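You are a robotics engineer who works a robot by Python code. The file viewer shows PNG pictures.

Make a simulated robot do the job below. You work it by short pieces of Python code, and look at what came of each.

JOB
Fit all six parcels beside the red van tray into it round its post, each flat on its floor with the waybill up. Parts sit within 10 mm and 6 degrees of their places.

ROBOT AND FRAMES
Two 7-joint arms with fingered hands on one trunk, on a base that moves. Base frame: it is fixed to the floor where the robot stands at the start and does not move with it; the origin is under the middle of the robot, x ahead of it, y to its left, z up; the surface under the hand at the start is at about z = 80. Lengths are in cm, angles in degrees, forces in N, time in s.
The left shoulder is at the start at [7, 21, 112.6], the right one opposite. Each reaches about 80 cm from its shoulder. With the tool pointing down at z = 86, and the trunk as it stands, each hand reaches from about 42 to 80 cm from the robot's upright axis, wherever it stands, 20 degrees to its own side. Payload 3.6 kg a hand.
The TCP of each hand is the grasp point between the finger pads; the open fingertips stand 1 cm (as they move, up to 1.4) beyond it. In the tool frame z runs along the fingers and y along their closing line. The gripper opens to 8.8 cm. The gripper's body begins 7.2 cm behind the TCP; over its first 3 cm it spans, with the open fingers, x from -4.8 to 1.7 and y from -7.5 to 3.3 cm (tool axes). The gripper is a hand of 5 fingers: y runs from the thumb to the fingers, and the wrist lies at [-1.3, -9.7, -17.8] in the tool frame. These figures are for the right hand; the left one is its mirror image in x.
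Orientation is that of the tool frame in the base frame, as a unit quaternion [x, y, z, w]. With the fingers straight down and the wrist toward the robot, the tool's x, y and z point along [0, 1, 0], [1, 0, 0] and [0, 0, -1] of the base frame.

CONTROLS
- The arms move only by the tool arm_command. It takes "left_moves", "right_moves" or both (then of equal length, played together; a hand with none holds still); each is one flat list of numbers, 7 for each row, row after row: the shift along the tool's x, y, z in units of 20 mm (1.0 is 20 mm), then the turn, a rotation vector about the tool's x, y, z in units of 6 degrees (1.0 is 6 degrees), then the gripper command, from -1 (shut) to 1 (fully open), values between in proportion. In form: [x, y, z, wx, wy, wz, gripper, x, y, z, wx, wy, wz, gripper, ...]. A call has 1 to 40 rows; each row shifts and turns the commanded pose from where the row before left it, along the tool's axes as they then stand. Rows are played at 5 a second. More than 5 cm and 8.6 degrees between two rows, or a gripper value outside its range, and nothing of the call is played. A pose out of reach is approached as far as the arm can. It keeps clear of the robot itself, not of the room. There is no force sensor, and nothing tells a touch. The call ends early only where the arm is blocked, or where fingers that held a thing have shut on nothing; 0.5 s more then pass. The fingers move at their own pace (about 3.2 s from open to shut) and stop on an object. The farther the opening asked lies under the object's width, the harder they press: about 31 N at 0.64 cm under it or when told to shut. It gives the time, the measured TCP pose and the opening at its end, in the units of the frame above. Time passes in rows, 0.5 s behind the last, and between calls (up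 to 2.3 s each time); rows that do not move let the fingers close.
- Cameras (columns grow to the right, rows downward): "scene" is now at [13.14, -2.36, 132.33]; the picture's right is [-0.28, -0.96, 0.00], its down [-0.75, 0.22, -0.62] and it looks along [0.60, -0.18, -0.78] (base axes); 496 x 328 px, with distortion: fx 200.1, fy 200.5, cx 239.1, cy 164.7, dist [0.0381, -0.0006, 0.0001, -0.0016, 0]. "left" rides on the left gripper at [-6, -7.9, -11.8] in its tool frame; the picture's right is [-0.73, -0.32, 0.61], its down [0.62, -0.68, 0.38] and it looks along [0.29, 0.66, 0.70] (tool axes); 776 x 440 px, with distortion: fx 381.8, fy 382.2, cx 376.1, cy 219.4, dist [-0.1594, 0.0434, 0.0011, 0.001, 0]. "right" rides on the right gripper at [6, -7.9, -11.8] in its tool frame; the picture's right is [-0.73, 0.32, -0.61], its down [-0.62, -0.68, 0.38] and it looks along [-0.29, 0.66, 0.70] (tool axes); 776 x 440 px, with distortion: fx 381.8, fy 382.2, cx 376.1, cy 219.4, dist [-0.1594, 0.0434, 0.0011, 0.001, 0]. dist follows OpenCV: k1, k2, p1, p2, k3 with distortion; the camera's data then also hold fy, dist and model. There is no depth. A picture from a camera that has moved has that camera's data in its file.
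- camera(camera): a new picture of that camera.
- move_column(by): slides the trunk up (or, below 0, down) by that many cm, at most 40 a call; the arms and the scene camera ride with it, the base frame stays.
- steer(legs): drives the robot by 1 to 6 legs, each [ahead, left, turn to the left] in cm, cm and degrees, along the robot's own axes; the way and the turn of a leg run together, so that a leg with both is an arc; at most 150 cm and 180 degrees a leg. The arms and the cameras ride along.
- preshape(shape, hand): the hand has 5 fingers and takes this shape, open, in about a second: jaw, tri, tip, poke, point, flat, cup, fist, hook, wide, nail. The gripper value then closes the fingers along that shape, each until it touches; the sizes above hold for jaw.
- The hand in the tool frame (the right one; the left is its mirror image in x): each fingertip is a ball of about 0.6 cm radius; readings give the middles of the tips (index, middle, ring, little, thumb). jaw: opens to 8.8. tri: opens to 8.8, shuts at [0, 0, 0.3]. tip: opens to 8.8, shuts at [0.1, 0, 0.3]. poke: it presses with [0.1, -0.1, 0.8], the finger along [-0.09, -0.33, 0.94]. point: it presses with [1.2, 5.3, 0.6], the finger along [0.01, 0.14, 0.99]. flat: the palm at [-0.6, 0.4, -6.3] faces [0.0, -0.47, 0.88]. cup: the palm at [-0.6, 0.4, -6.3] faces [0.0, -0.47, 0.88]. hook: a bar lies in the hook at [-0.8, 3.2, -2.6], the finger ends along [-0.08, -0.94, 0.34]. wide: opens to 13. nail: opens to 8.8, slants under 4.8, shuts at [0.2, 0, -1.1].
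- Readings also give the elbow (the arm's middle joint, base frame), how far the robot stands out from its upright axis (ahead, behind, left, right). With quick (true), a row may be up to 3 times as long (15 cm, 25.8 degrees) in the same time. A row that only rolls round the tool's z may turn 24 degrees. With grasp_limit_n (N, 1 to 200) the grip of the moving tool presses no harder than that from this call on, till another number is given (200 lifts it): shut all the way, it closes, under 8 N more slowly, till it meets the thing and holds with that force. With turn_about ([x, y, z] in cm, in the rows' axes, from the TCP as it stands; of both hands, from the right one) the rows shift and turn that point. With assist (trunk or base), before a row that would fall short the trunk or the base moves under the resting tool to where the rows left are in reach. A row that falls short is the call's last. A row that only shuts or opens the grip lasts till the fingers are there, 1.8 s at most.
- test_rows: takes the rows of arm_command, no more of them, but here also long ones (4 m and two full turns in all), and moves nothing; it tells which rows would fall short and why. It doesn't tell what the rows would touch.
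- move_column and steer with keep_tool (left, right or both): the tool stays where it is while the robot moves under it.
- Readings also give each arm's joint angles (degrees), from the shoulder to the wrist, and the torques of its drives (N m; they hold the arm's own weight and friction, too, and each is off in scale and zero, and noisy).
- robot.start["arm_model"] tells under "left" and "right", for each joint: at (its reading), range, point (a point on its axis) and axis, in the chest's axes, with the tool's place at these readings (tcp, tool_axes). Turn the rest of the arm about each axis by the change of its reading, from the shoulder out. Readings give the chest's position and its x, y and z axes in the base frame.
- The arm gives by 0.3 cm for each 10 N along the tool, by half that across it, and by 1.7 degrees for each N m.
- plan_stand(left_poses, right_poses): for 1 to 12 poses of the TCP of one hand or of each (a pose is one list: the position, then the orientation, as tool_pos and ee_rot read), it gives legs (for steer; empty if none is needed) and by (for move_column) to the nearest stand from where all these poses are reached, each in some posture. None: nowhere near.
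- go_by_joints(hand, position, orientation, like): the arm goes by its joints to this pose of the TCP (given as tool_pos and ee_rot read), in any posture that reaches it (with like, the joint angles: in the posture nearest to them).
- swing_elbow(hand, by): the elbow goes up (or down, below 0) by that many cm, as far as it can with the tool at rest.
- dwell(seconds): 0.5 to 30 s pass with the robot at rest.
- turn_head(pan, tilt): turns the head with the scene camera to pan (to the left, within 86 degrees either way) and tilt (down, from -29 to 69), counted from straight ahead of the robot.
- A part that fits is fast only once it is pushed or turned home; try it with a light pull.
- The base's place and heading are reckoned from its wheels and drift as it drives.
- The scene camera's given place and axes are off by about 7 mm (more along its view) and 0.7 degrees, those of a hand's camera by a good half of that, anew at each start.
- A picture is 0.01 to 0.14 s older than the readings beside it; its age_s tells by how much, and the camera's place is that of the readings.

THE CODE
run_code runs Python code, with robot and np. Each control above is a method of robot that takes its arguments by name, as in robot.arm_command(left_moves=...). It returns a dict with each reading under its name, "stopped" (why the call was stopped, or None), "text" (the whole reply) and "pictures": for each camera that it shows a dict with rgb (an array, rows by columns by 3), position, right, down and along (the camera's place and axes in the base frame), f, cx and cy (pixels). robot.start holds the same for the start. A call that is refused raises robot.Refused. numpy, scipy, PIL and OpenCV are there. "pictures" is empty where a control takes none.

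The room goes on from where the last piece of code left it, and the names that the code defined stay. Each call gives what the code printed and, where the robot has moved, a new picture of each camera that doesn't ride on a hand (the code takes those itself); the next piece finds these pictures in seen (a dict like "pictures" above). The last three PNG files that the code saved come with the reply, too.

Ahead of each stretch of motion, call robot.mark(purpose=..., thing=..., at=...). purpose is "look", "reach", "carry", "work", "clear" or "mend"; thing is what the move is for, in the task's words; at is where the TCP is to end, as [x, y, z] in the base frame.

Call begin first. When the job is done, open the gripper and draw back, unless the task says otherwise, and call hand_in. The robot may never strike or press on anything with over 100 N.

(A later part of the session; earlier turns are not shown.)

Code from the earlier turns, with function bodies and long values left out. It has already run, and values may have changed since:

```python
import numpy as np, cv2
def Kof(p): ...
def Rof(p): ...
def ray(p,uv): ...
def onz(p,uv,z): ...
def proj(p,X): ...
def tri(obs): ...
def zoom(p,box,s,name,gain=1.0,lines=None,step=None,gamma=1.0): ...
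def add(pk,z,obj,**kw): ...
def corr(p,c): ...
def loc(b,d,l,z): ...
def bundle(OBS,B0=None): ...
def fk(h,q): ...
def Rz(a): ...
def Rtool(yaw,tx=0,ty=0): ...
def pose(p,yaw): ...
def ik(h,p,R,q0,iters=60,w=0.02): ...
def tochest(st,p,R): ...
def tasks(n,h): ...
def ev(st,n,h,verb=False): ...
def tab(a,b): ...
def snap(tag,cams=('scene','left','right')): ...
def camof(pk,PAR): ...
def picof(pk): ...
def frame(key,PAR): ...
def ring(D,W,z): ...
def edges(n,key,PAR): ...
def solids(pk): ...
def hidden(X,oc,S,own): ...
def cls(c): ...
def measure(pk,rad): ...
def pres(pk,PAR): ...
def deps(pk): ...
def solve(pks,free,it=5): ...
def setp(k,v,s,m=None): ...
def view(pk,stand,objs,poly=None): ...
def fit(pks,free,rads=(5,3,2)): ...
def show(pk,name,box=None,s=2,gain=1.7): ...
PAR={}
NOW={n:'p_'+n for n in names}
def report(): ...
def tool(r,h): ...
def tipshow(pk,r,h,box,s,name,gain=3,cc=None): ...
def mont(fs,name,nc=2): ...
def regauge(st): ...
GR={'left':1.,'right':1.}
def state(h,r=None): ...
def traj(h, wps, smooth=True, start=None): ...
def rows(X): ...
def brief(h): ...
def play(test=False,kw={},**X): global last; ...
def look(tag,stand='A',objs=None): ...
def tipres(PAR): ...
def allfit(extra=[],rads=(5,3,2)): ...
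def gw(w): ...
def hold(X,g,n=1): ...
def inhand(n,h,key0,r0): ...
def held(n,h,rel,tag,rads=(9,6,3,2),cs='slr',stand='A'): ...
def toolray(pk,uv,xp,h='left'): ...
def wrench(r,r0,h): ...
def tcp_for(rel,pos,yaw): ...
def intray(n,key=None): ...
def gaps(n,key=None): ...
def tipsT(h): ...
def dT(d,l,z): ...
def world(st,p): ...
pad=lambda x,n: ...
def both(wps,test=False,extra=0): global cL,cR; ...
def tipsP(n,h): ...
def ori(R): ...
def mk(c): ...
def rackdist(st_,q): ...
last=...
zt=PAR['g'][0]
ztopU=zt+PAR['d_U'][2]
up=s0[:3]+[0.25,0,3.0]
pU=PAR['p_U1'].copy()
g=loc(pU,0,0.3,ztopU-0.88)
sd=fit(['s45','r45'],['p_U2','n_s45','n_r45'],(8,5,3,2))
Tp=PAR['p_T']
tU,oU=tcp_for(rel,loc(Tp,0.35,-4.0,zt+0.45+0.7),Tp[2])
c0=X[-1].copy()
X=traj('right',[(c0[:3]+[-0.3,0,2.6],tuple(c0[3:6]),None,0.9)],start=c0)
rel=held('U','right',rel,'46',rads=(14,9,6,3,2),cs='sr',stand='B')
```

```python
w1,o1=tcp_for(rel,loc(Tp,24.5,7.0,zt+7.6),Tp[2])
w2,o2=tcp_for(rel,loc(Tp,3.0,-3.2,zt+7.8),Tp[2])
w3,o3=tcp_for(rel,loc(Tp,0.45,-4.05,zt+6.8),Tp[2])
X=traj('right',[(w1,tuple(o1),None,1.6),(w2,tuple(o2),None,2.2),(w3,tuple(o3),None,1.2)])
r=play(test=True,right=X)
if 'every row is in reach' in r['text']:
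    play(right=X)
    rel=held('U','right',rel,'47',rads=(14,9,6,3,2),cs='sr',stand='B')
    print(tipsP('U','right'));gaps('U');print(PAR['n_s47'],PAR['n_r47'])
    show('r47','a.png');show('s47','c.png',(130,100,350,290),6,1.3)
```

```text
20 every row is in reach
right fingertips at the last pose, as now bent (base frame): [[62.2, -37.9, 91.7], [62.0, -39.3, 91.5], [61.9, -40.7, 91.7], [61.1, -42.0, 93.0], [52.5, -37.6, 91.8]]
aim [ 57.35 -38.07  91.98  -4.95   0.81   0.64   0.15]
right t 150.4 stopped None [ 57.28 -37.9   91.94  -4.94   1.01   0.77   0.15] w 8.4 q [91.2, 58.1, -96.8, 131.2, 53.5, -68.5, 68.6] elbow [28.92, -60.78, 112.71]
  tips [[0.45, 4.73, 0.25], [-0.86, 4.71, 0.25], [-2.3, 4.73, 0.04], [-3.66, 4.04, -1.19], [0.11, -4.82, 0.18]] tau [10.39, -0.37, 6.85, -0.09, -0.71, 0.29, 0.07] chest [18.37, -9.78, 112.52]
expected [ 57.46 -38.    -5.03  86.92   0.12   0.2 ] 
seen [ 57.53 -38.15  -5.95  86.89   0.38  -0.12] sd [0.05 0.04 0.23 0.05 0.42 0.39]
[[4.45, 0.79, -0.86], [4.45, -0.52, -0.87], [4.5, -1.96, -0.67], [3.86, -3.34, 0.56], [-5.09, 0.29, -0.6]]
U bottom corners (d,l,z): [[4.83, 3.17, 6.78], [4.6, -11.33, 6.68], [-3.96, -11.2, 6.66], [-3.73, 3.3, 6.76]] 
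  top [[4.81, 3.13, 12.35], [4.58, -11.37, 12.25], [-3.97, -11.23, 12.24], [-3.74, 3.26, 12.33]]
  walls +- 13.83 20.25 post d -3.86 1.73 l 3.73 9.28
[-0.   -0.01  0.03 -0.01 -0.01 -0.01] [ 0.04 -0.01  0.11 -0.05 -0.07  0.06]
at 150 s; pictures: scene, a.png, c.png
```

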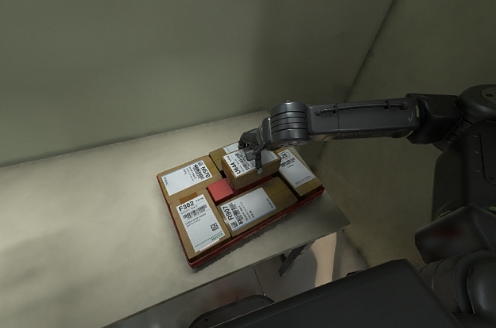

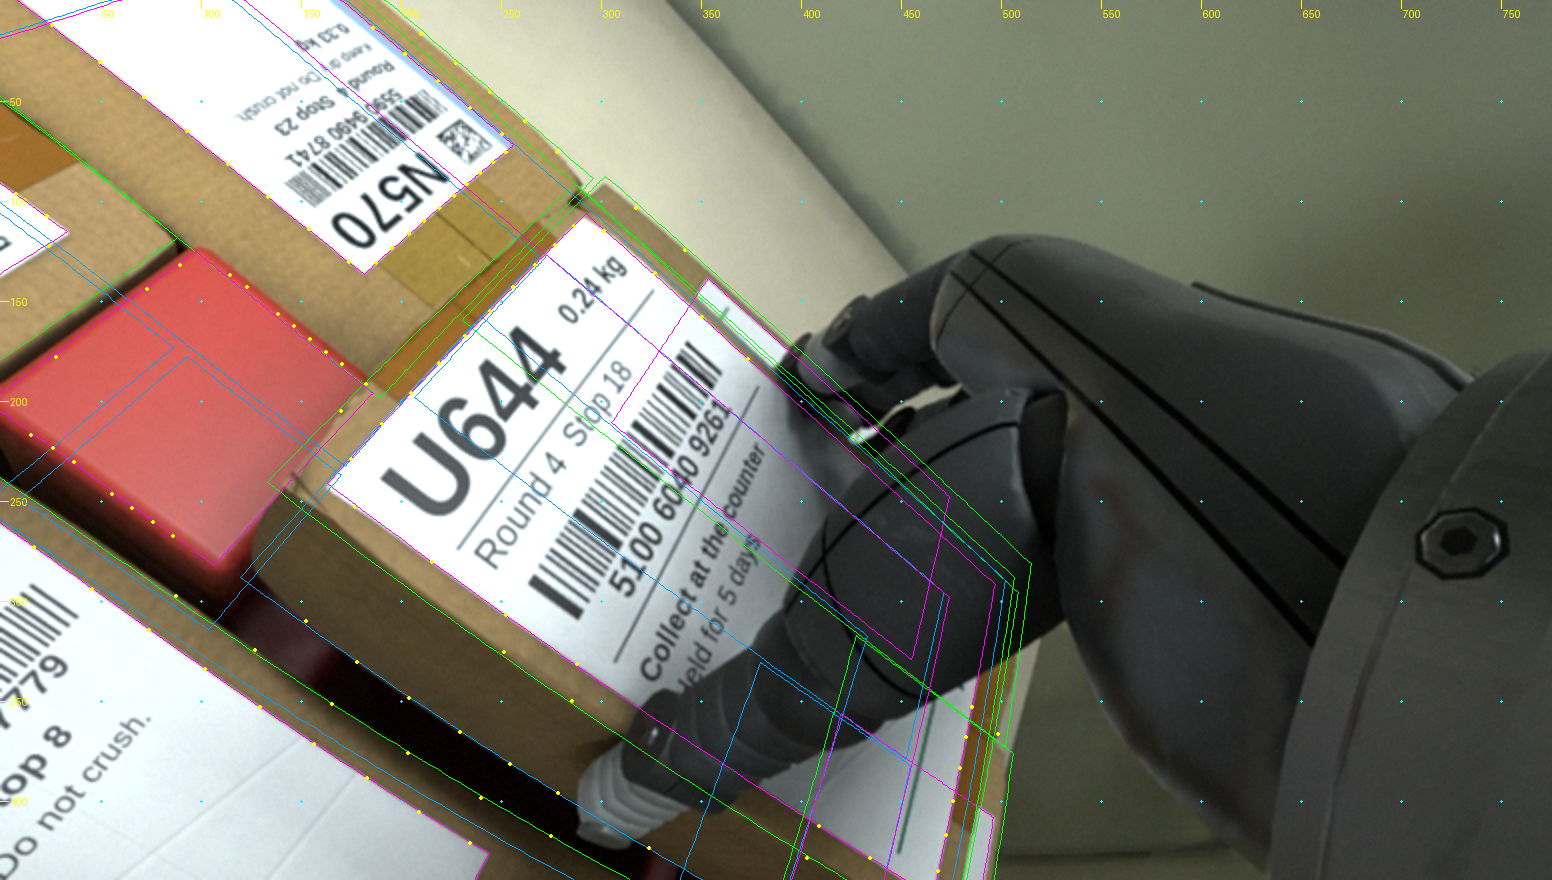

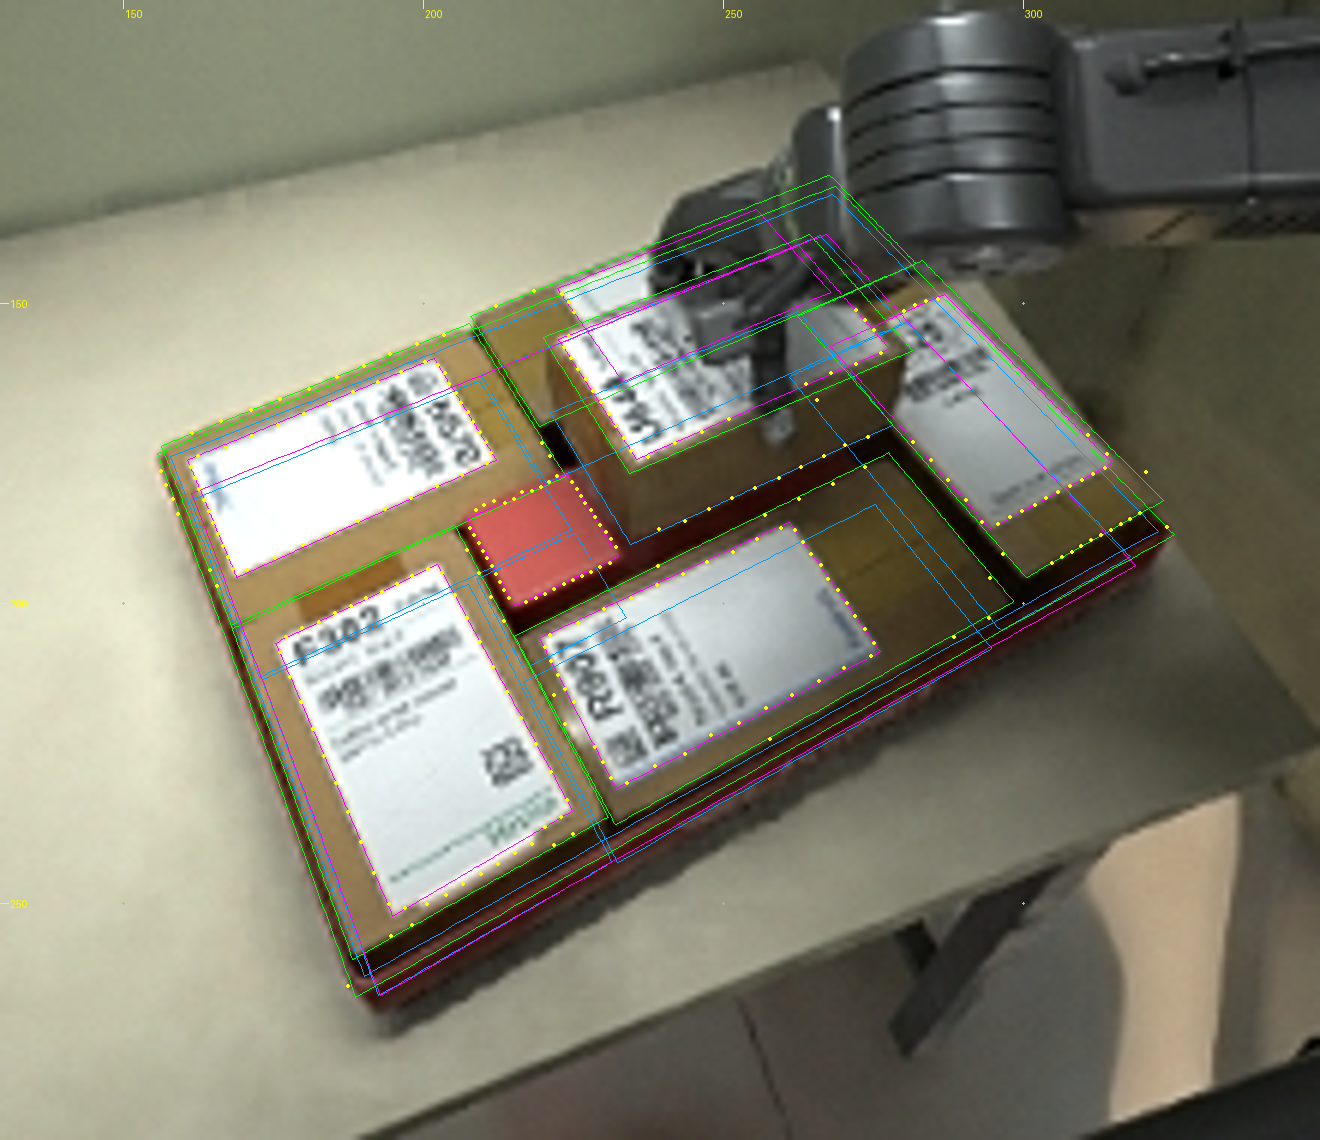

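```python
w1,o1=tcp_for(rel,loc(Tp,0.43,-4.02,zt+6.2),Tp[2])
w2,o2=tcp_for(rel,loc(Tp,0.40,-4.02,zt+2.6),Tp[2])
X=traj('right',[(w1,tuple(o1),None,0.4),(w2,tuple(o2),None,0.6)])
r=play(test=True,right=X)
if 'every row is in reach' in r['text']:
    play(right=X)
    rel=held('U','right',rel,'48',rads=(14,9,6,3,2),cs='sr',stand='B')
    print(tipsP('U','right'));print(tipsT('right'));gaps('U');print(PAR['n_s48'],PAR['n_r48'])
    show('r48','a.png');show('s48','c.png',(130,100,350,290),6,1.3)
```

```text
10 every row is in reach
right fingertips at the last pose, as now bent (base frame): [[62.2, -37.8, 87.4], [62.0, -39.2, 87.4], [61.9, -40.6, 87.6], [61.3, -41.9, 88.9], [52.5, -37.6, 87.7]]
aim [ 57.26 -37.87  87.82  -4.04   1.13   0.39   0.15]
right t 152.7 stopped None [ 57.25 -38.07  87.79  -3.97   0.59   0.55   0.15] w 8.4 q [86.3, 57.6, -100.6, 129.9, 45.2, -64.4, 70.5] elbow [28.79, -60.98, 110.85]
  tips [[0.54, 4.73, 0.34], [-0.86, 4.71, 0.25], [-2.3, 4.73, 0.04], [-3.66, 4.04, -1.19], [-0.21, -4.91, 0.08]] tau [10.11, 0.69, 6.59, 1.11, -0.75, 0.34, 0.06] chest [18.44, -9.83, 112.69]
expected [ 57.54 -38.34  -4.98  82.74   0.16  -0.54] 
seen [ 57.52 -38.37  -3.45  82.76  -0.51  -0.48] sd [0.09 0.06 0.25 0.05 0.58 0.65]
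[[4.49, 0.74, -0.96], [4.46, -0.66, -0.9], [4.47, -2.1, -0.71], [3.79, -3.48, 0.5], [-5.15, 0.08, -0.53]]
[[4.86, -3.32, 7.24], [4.87, -4.73, 7.32], [4.92, -6.17, 7.51], [4.26, -7.55, 8.74], [-4.76, -4.26, 7.59]]
U bottom corners (d,l,z): [[4.51, 3.13, 2.57], [4.91, -11.36, 2.7], [-3.64, -11.6, 2.63], [-4.04, 2.9, 2.5]] 
  top [[4.46, 3.18, 8.14], [4.87, -11.31, 8.27], [-3.69, -11.55, 8.2], [-4.09, 2.94, 8.07]]
  walls +- 13.83 20.25 post d -3.86 1.73 l 3.73 9.28
[ 0.   -0.    0.02 -0.01 -0.01 -0.01] [-0.06 -0.03  0.16  0.03  0.02  0.  ]
at 153 s; pictures: scene, a.png, c.png
```

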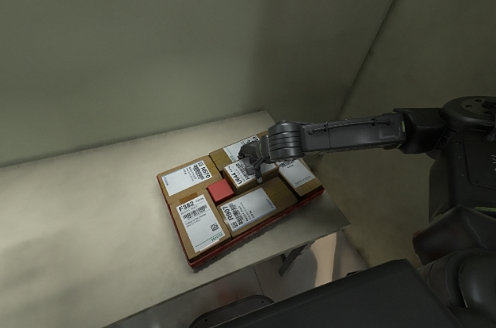

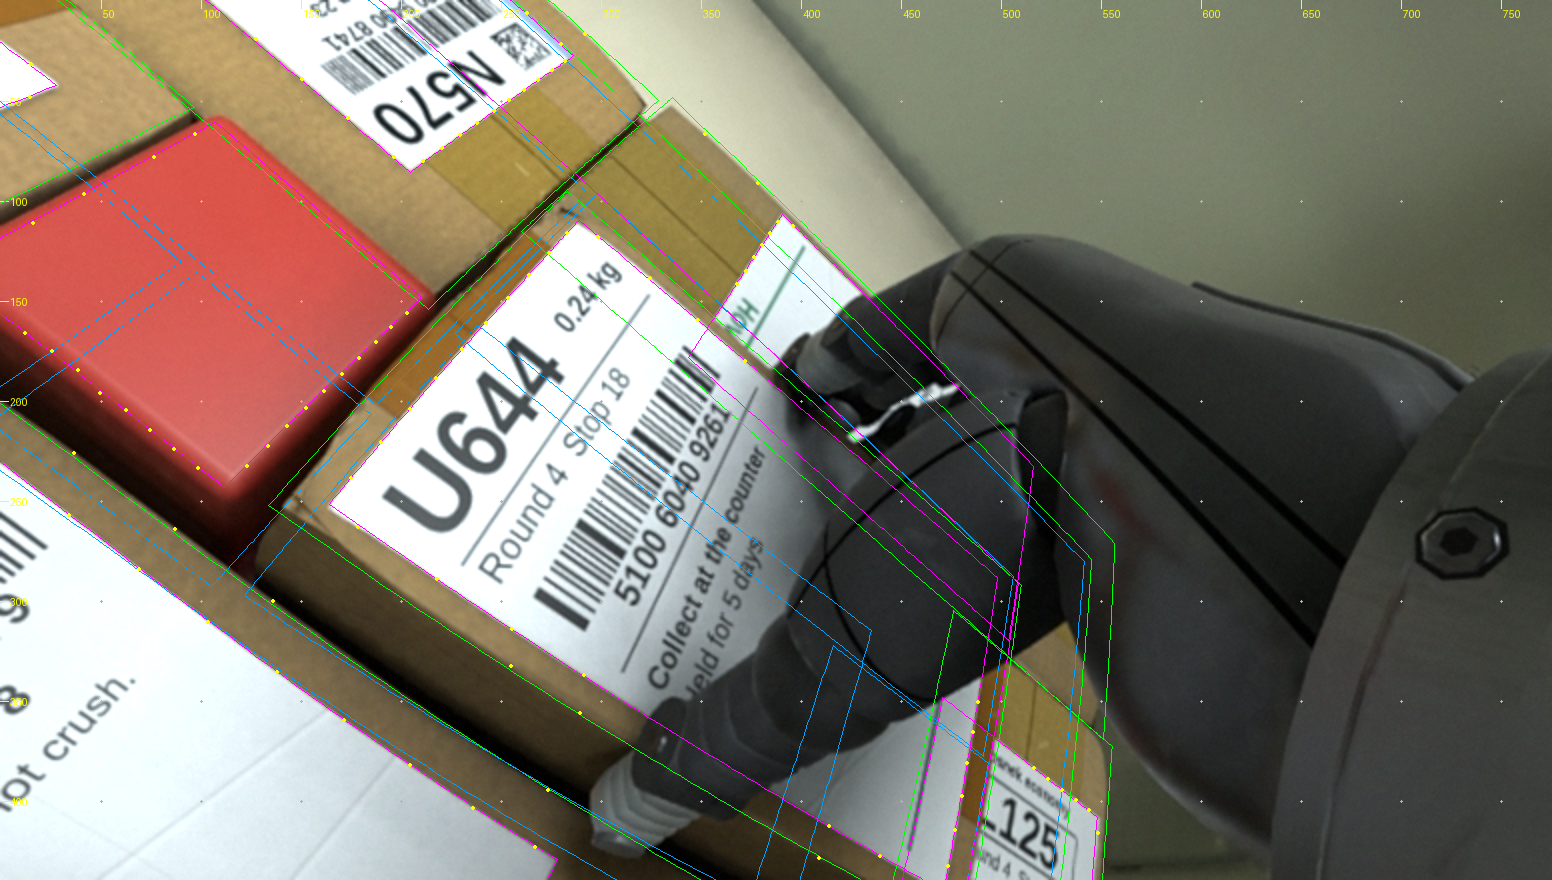

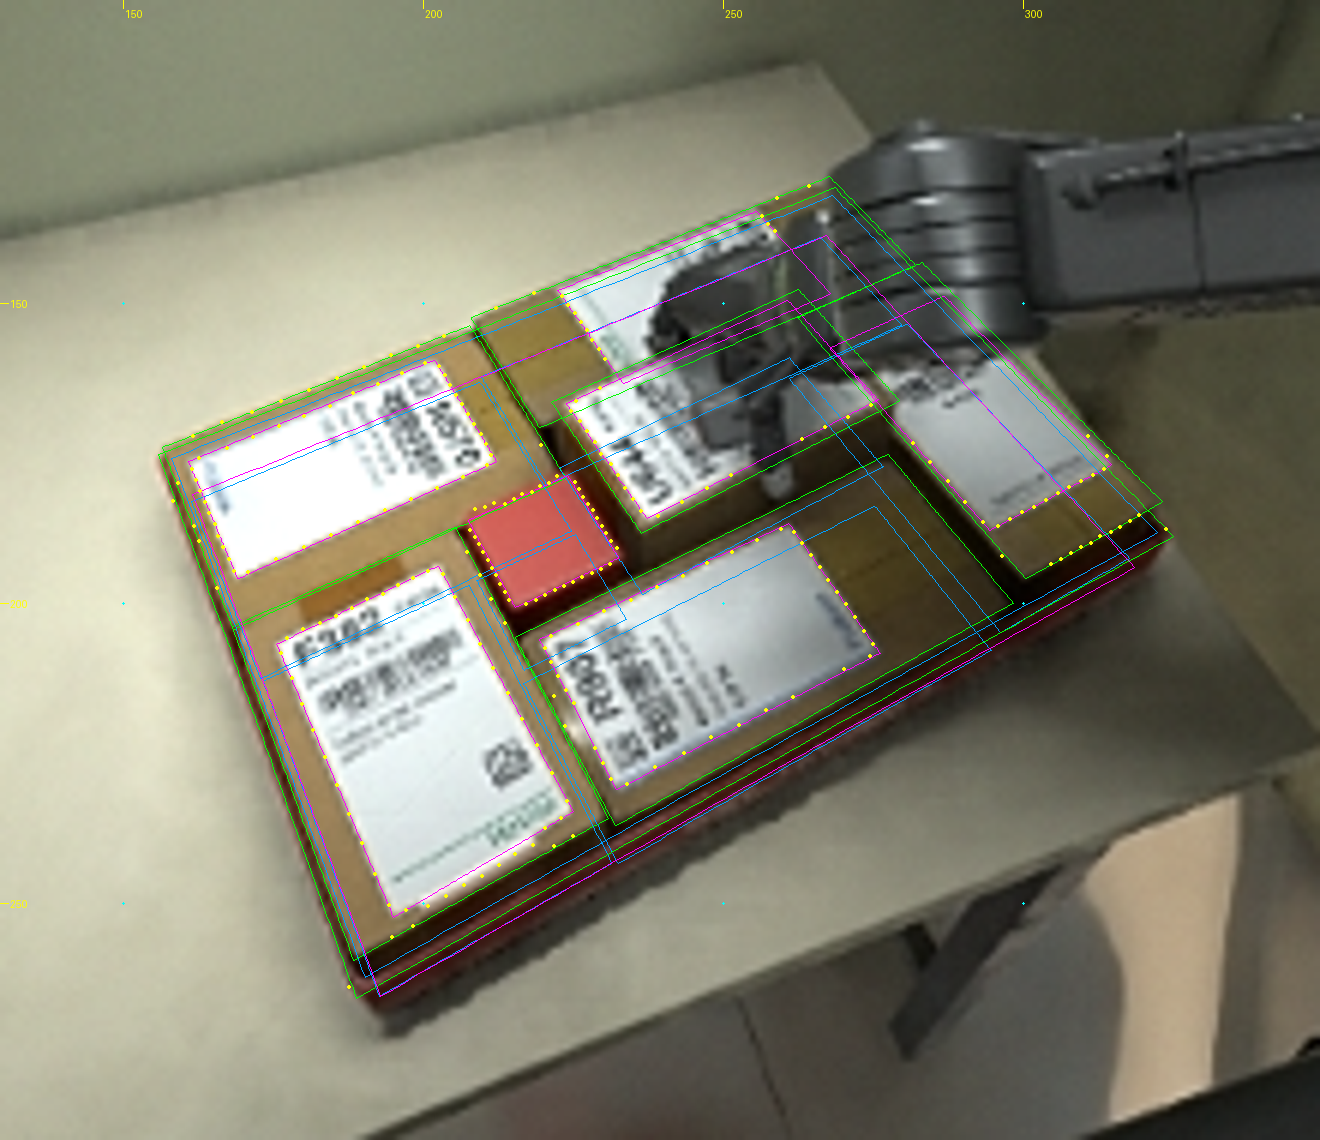

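```python
s0=state('right')
X=traj('right',[(s0[:3]+dT(-0.2,0.2,-1.55),(s0[3]-1.2,s0[4]+0.2,s0[5]+0.2),None,0.45)])
r=play(test=True,right=X)
if 'every row is in reach' in r['text']:
    play(right=X)
    rel=held('U','right',rel,'49',rads=(14,9,6,3,2),cs='sr',stand='B')
    print(tipsP('U','right'));print(tipsT('right'));gaps('U');print(PAR['n_s49'],PAR['n_r49'])
    show('r49','a.png');show('s49','c.png',(130,100,350,290),6,1.3)
```

```text
6 every row is in reach
right fingertips at the last pose, as now bent (base frame): [[61.9, -37.7, 85.8], [61.8, -39.1, 85.8], [61.7, -40.5, 86.0], [61.0, -41.7, 87.3], [52.3, -37.5, 86.2]]
aim [ 57.07 -37.85  86.24  -5.17   0.79   0.75   0.15]
right t 154.4 stopped None [ 57.17 -37.81  86.33  -4.78   0.84   0.78   0.15] w 8.4 q [84.2, 56.9, -101.1, 129.4, 42.7, -64.4, 72.5] elbow [29.21, -60.58, 110.22]
  tips [[0.54, 4.73, 0.34], [-0.87, 4.57, 0.29], [-2.39, 4.6, 0.1], [-3.66, 4.04, -1.19], [0.08, -4.91, 0.18]] tau [9.37, 1.35, 6.16, 1.13, -0.45, 0.28, 0.02] chest [18.41, -9.82, 112.69]
expected [ 57.41 -38.09  -4.26  81.3   -0.28  -0.22] 
seen [ 57.28 -37.98  -5.87  81.35   0.03  -0.04] sd [0.09 0.06 0.26 0.05 0.61 0.65]
[[4.59, 0.79, -0.99], [4.46, -0.62, -0.96], [4.52, -2.14, -0.79], [4.0, -3.44, 0.49], [-5.04, 0.15, -0.69]]
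[[4.76, -3.14, 5.76], [4.61, -4.55, 5.79], [4.65, -6.07, 5.96], [4.12, -7.36, 7.24], [-4.87, -3.64, 6.06]]
U bottom corners (d,l,z): [[4.55, 3.33, 1.19], [4.34, -11.17, 1.18], [-4.21, -11.05, 1.17], [-4.01, 3.45, 1.18]] 
  top [[4.55, 3.32, 6.76], [4.34, -11.18, 6.75], [-4.22, -11.05, 6.75], [-4.01, 3.45, 6.75]]
  walls +- 13.83 20.25 post d -3.86 1.73 l 3.73 9.28
[ 0.   -0.    0.02 -0.01 -0.   -0.  ] [-0.02 -0.04  0.25  0.02  0.01 -0.05]
at 154 s; pictures: scene, a.png, c.png
```

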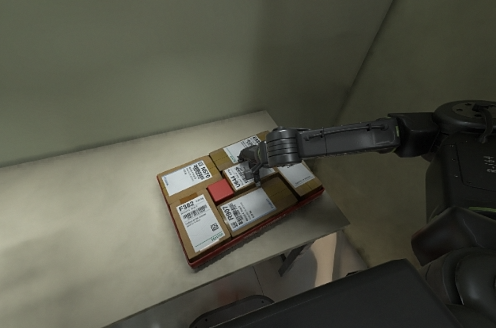

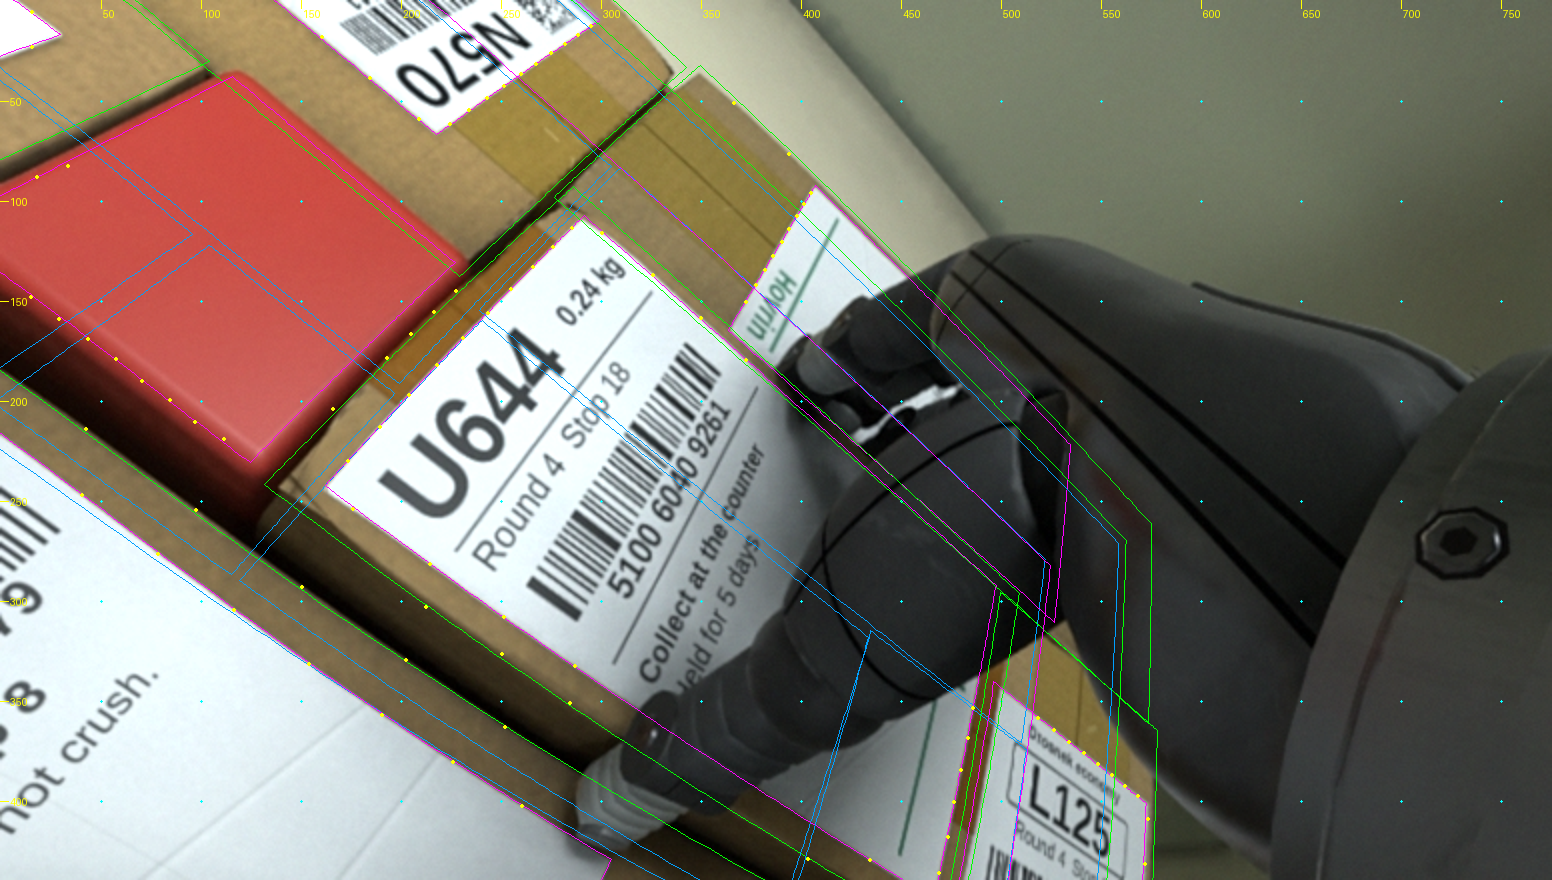

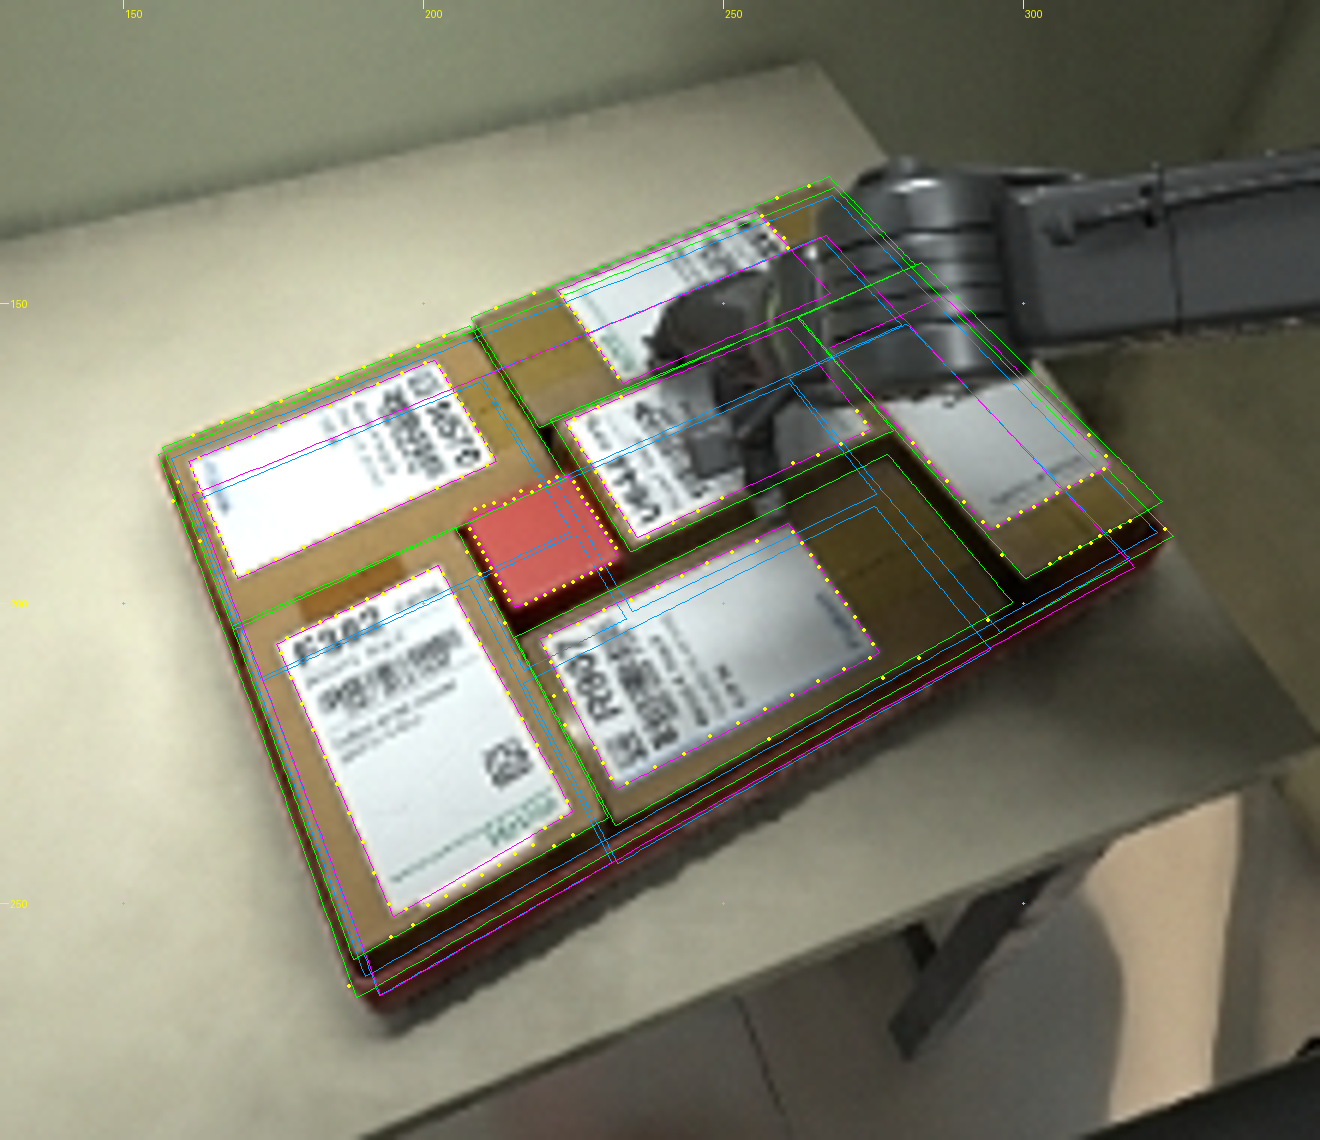

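```python
s0=state('right')
robot.mark(purpose='clear',thing='parcel U644',at=[float(v) for v in s0[:3]+[0,0,12]])
s1=s0.copy();s1[2]-=0.15;s1[6]=gw(7.95)
s2=s1.copy();s2[6]=gw(8.4)
s3=s1.copy();s3[6]=gw(8.8)
s4=s1.copy();s4[2]+=0.15;s4[6]=gw(9.3)
X=np.array([s0,s1,s2,s3,s4])
play(right=X)
NOW['U']='p_Uin';setp('p_Uin',PAR['h_U49'][:3],[3,3,10])
rel0=inhand('U','right','p_Uin',last)
held('U','right',rel0,'50',rads=(14,9,6,3,2),cs='sr',stand='B')
print(tipsP('U','right'));print(tipsT('right'));gaps('U');print(PAR['n_s50'],PAR['n_r50'])
show('r50','a.png');show('s50','c.png',(130,100,350,290),6,1.3)
```

```text
aim [ 57.17 -37.81  86.33  -4.78   0.84   0.78   0.43]
right t 155.9 stopped None [ 57.04 -37.81  86.13  -4.94   1.09   0.84   0.43] w 8.7 q [84.0, 56.8, -101.1, 129.2, 42.7, -64.4, 72.4] elbow [28.91, -60.68, 110.35]
  tips [[0.54, 4.78, 0.11], [-0.85, 4.77, 0.3], [-2.45, 4.93, -0.05], [-3.65, 4.39, -1.37], [0.1, -5.26, 0.15]] tau [10.95, 0.21, 6.73, -0.03, -0.79, 0.24, -0.05] chest [18.31, -9.79, 112.67]
expected [ 57.28 -37.98  -5.87  80.62  -0.    -0.  ] 
seen [ 57.13 -38.07  -5.07  80.5   -0.18  -0.35] sd [0.1  0.06 0.26 0.05 0.65 0.71]
[[4.69, 0.79, -0.17], [4.68, -0.6, -0.38], [4.85, -2.2, -0.06], [4.35, -3.43, 1.25], [-5.34, 0.33, 0.04]]
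[[4.69, -3.17, 5.77], [4.68, -4.55, 5.56], [4.85, -6.16, 5.88], [4.33, -7.38, 7.2], [-5.35, -3.62, 5.92]]
U bottom corners (d,l,z): [[4.31, 3.28, 0.34], [4.3, -11.22, 0.39], [-4.25, -11.22, 0.34], [-4.25, 3.28, 0.29]] 
  top [[4.28, 3.3, 5.91], [4.27, -11.21, 5.96], [-4.29, -11.2, 5.91], [-4.28, 3.3, 5.86]]
  walls +- 13.83 20.25 post d -3.86 1.73 l 3.73 9.28
[ 0.   -0.    0.03 -0.   -0.   -0.01] [-0.03  0.01  0.08  0.    0.02  0.04]
at 156 s; pictures: scene, a.png, c.png
```

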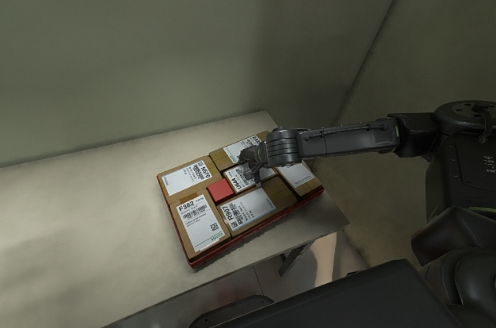

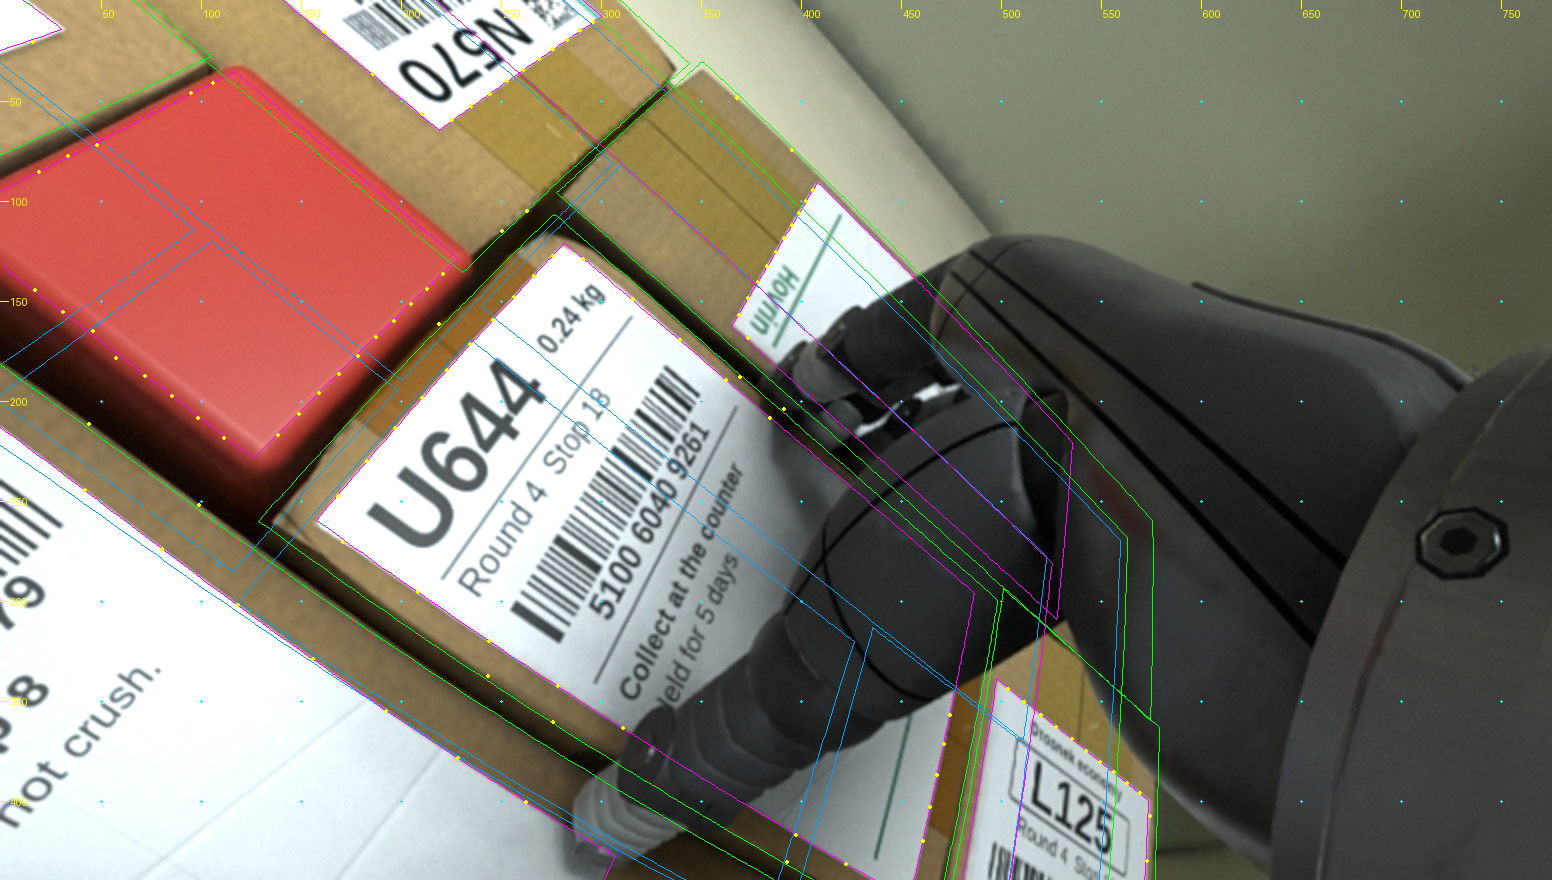

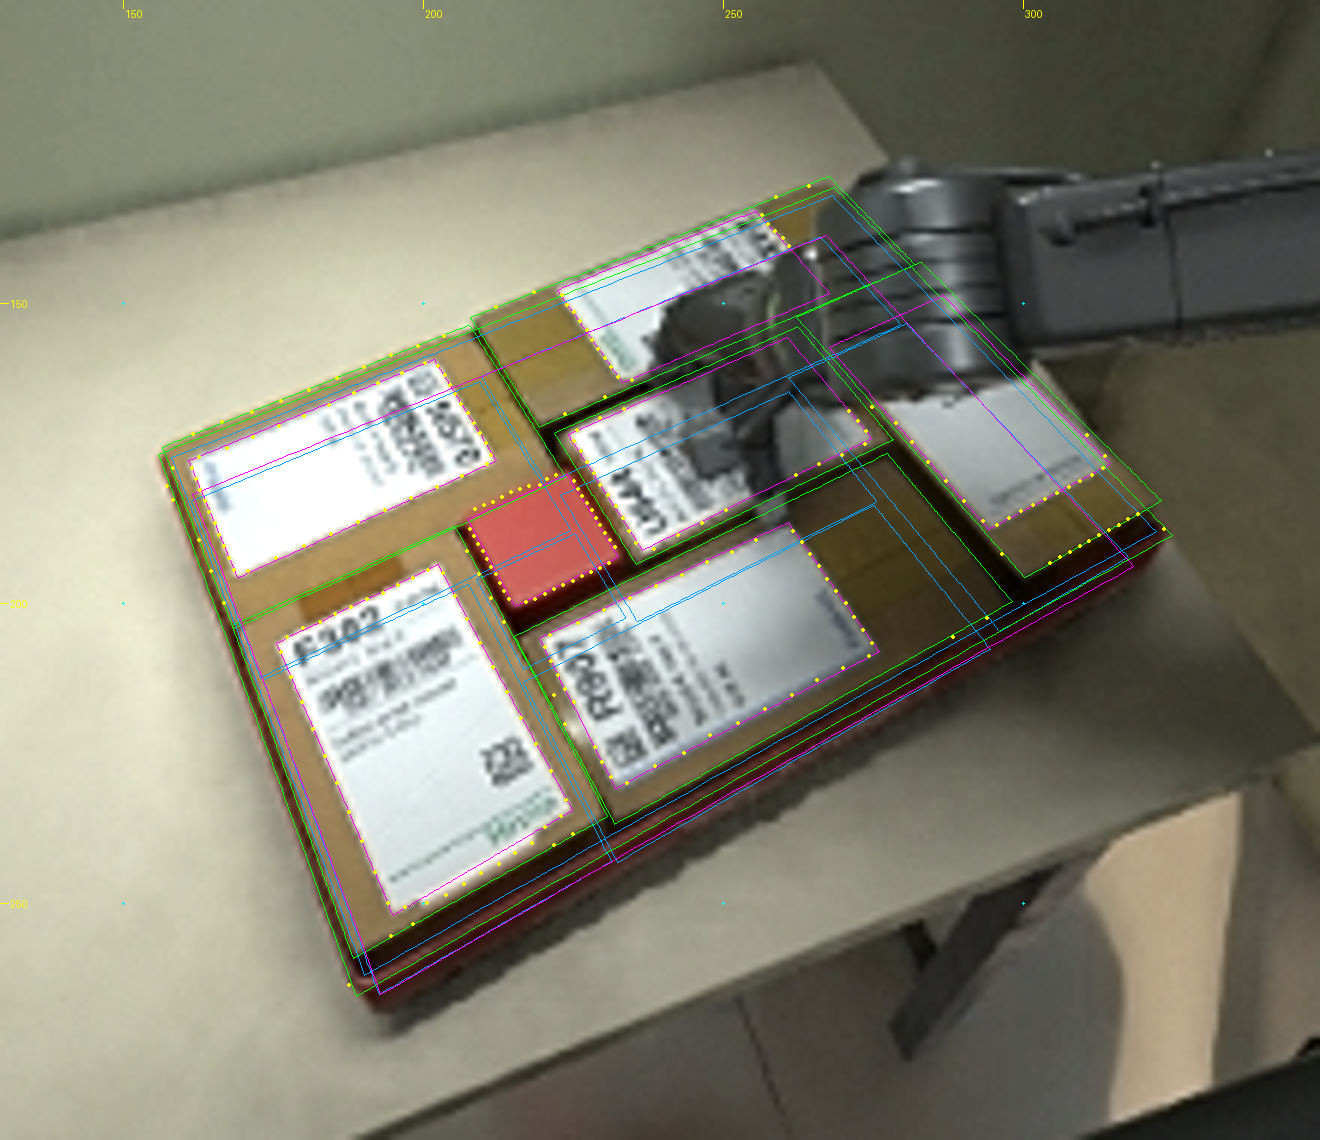

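```python
s0=state('right')
end=np.array([57.,-55.,102.])
X=traj('right',[(s0[:3]+[0,0,1.5],tuple(s0[3:6]),None,0.7),(s0[:3]+[0.3,-1,6],(0,0,0),1.0,2.0),(end,45,1.0,3.0)])
l0=state('left');XL=np.repeat(l0[None],len(X),0);XL[:,6]=np.minimum(1,np.linspace(l0[6],1.4,len(X)))
print(l0)
r=play(test=True,right=X,left=XL)
if 'fall' not in r['text'] and 'in reach' in r['text']:
    robot.mark(purpose='clear',thing='parcel U644',at=[float(v) for v in end])
    play(right=X,left=XL)
    NOW['U']='p_Uin';setp('p_Uin',PAR['h_U50'][:3],[3,3,10])
    look('51','B')
    sd=fit(['s51','r51'],['p_Uin','n_s51','n_r51'],(8,5,3,2))
    gaps('U');print(PAR['n_s51'],PAR['n_r51'])
    show('r51','a.png');show('s51','c.png',(130,100,350,290),6,1.3)
```

```text
[ 70.6   16.73  95.95   9.21   0.57 -19.23  -0.15]
13 every row is in reach
left fingertips at the last pose, as now bent (base frame): [[74.0, 16.8, 95.8], [73.7, 18.0, 95.2], [73.6, 19.5, 95.1], [73.5, 21.0, 95.6], [67.2, 16.2, 95.7]]
right fingertips at the last pose, as now bent (base frame): [[60.3, -51.1, 102.0], [61.2, -52.2, 101.9], [62.4, -53.1, 102.2], [62.8, -54.3, 103.6], [53.4, -58.5, 102.1]]
aim [ 57. -55. 102.  45.   0.   0.   1.]
right t 159.6 stopped None [ 57.06 -55.04 102.11  44.97  -0.11   0.04   1.  ] w 12.91 q [100.8, 70.7, -90.1, 93.2, 118.2, -71.3, -41.7] elbow [22.19, -62.36, 114.83]
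  tips [[0.49, 7.01, -1.17], [-0.83, 7.05, -1.11], [-2.28, 7.14, -1.45], [-3.91, 6.59, -3.24], [0.01, -7.1, -1.32]] tau [9.96, -2.09, 6.89, 0.02, 0.27, 0.41, 0.0] chest [18.39, -9.74, 112.4]
aim [ 70.6   16.73  95.95   9.21   0.57 -19.23   1.  ]
left t 159.6 stopped None [ 70.57  16.78  95.84   9.21   0.56 -19.07   1.  ] w 12.99 q [121.6, 106.8, -115.4, 127.1, 68.0, -62.5, 58.1] elbow [35.61, 38.43, 108.08]
  tips [[-0.62, 7.1, -1.28], [0.91, 7.16, -1.13], [2.29, 7.15, -1.41], [3.83, 6.54, -3.17], [0.08, -7.17, -1.25]] tau [2.62, -5.65, 5.89, 0.36, -0.29, 0.37, -0.13] chest [18.39, -9.74, 112.4]
U bottom corners (d,l,z): [[4.19, 3.34, 0.45], [4.18, -11.16, 0.45], [-4.38, -11.15, 0.45], [-4.37, 3.35, 0.45]] 
  top [[4.19, 3.34, 6.02], [4.18, -11.16, 6.02], [-4.38, -11.15, 6.02], [-4.37, 3.35, 6.02]]
  walls +- 13.83 20.25 post d -3.86 1.73 l 3.73 9.28
[-0.   -0.    0.03  0.   -0.01 -0.01] [ 0.01 -0.01  0.01  0.02  0.04  0.02]
at 160 s; pictures: scene, a.png, c.png
```

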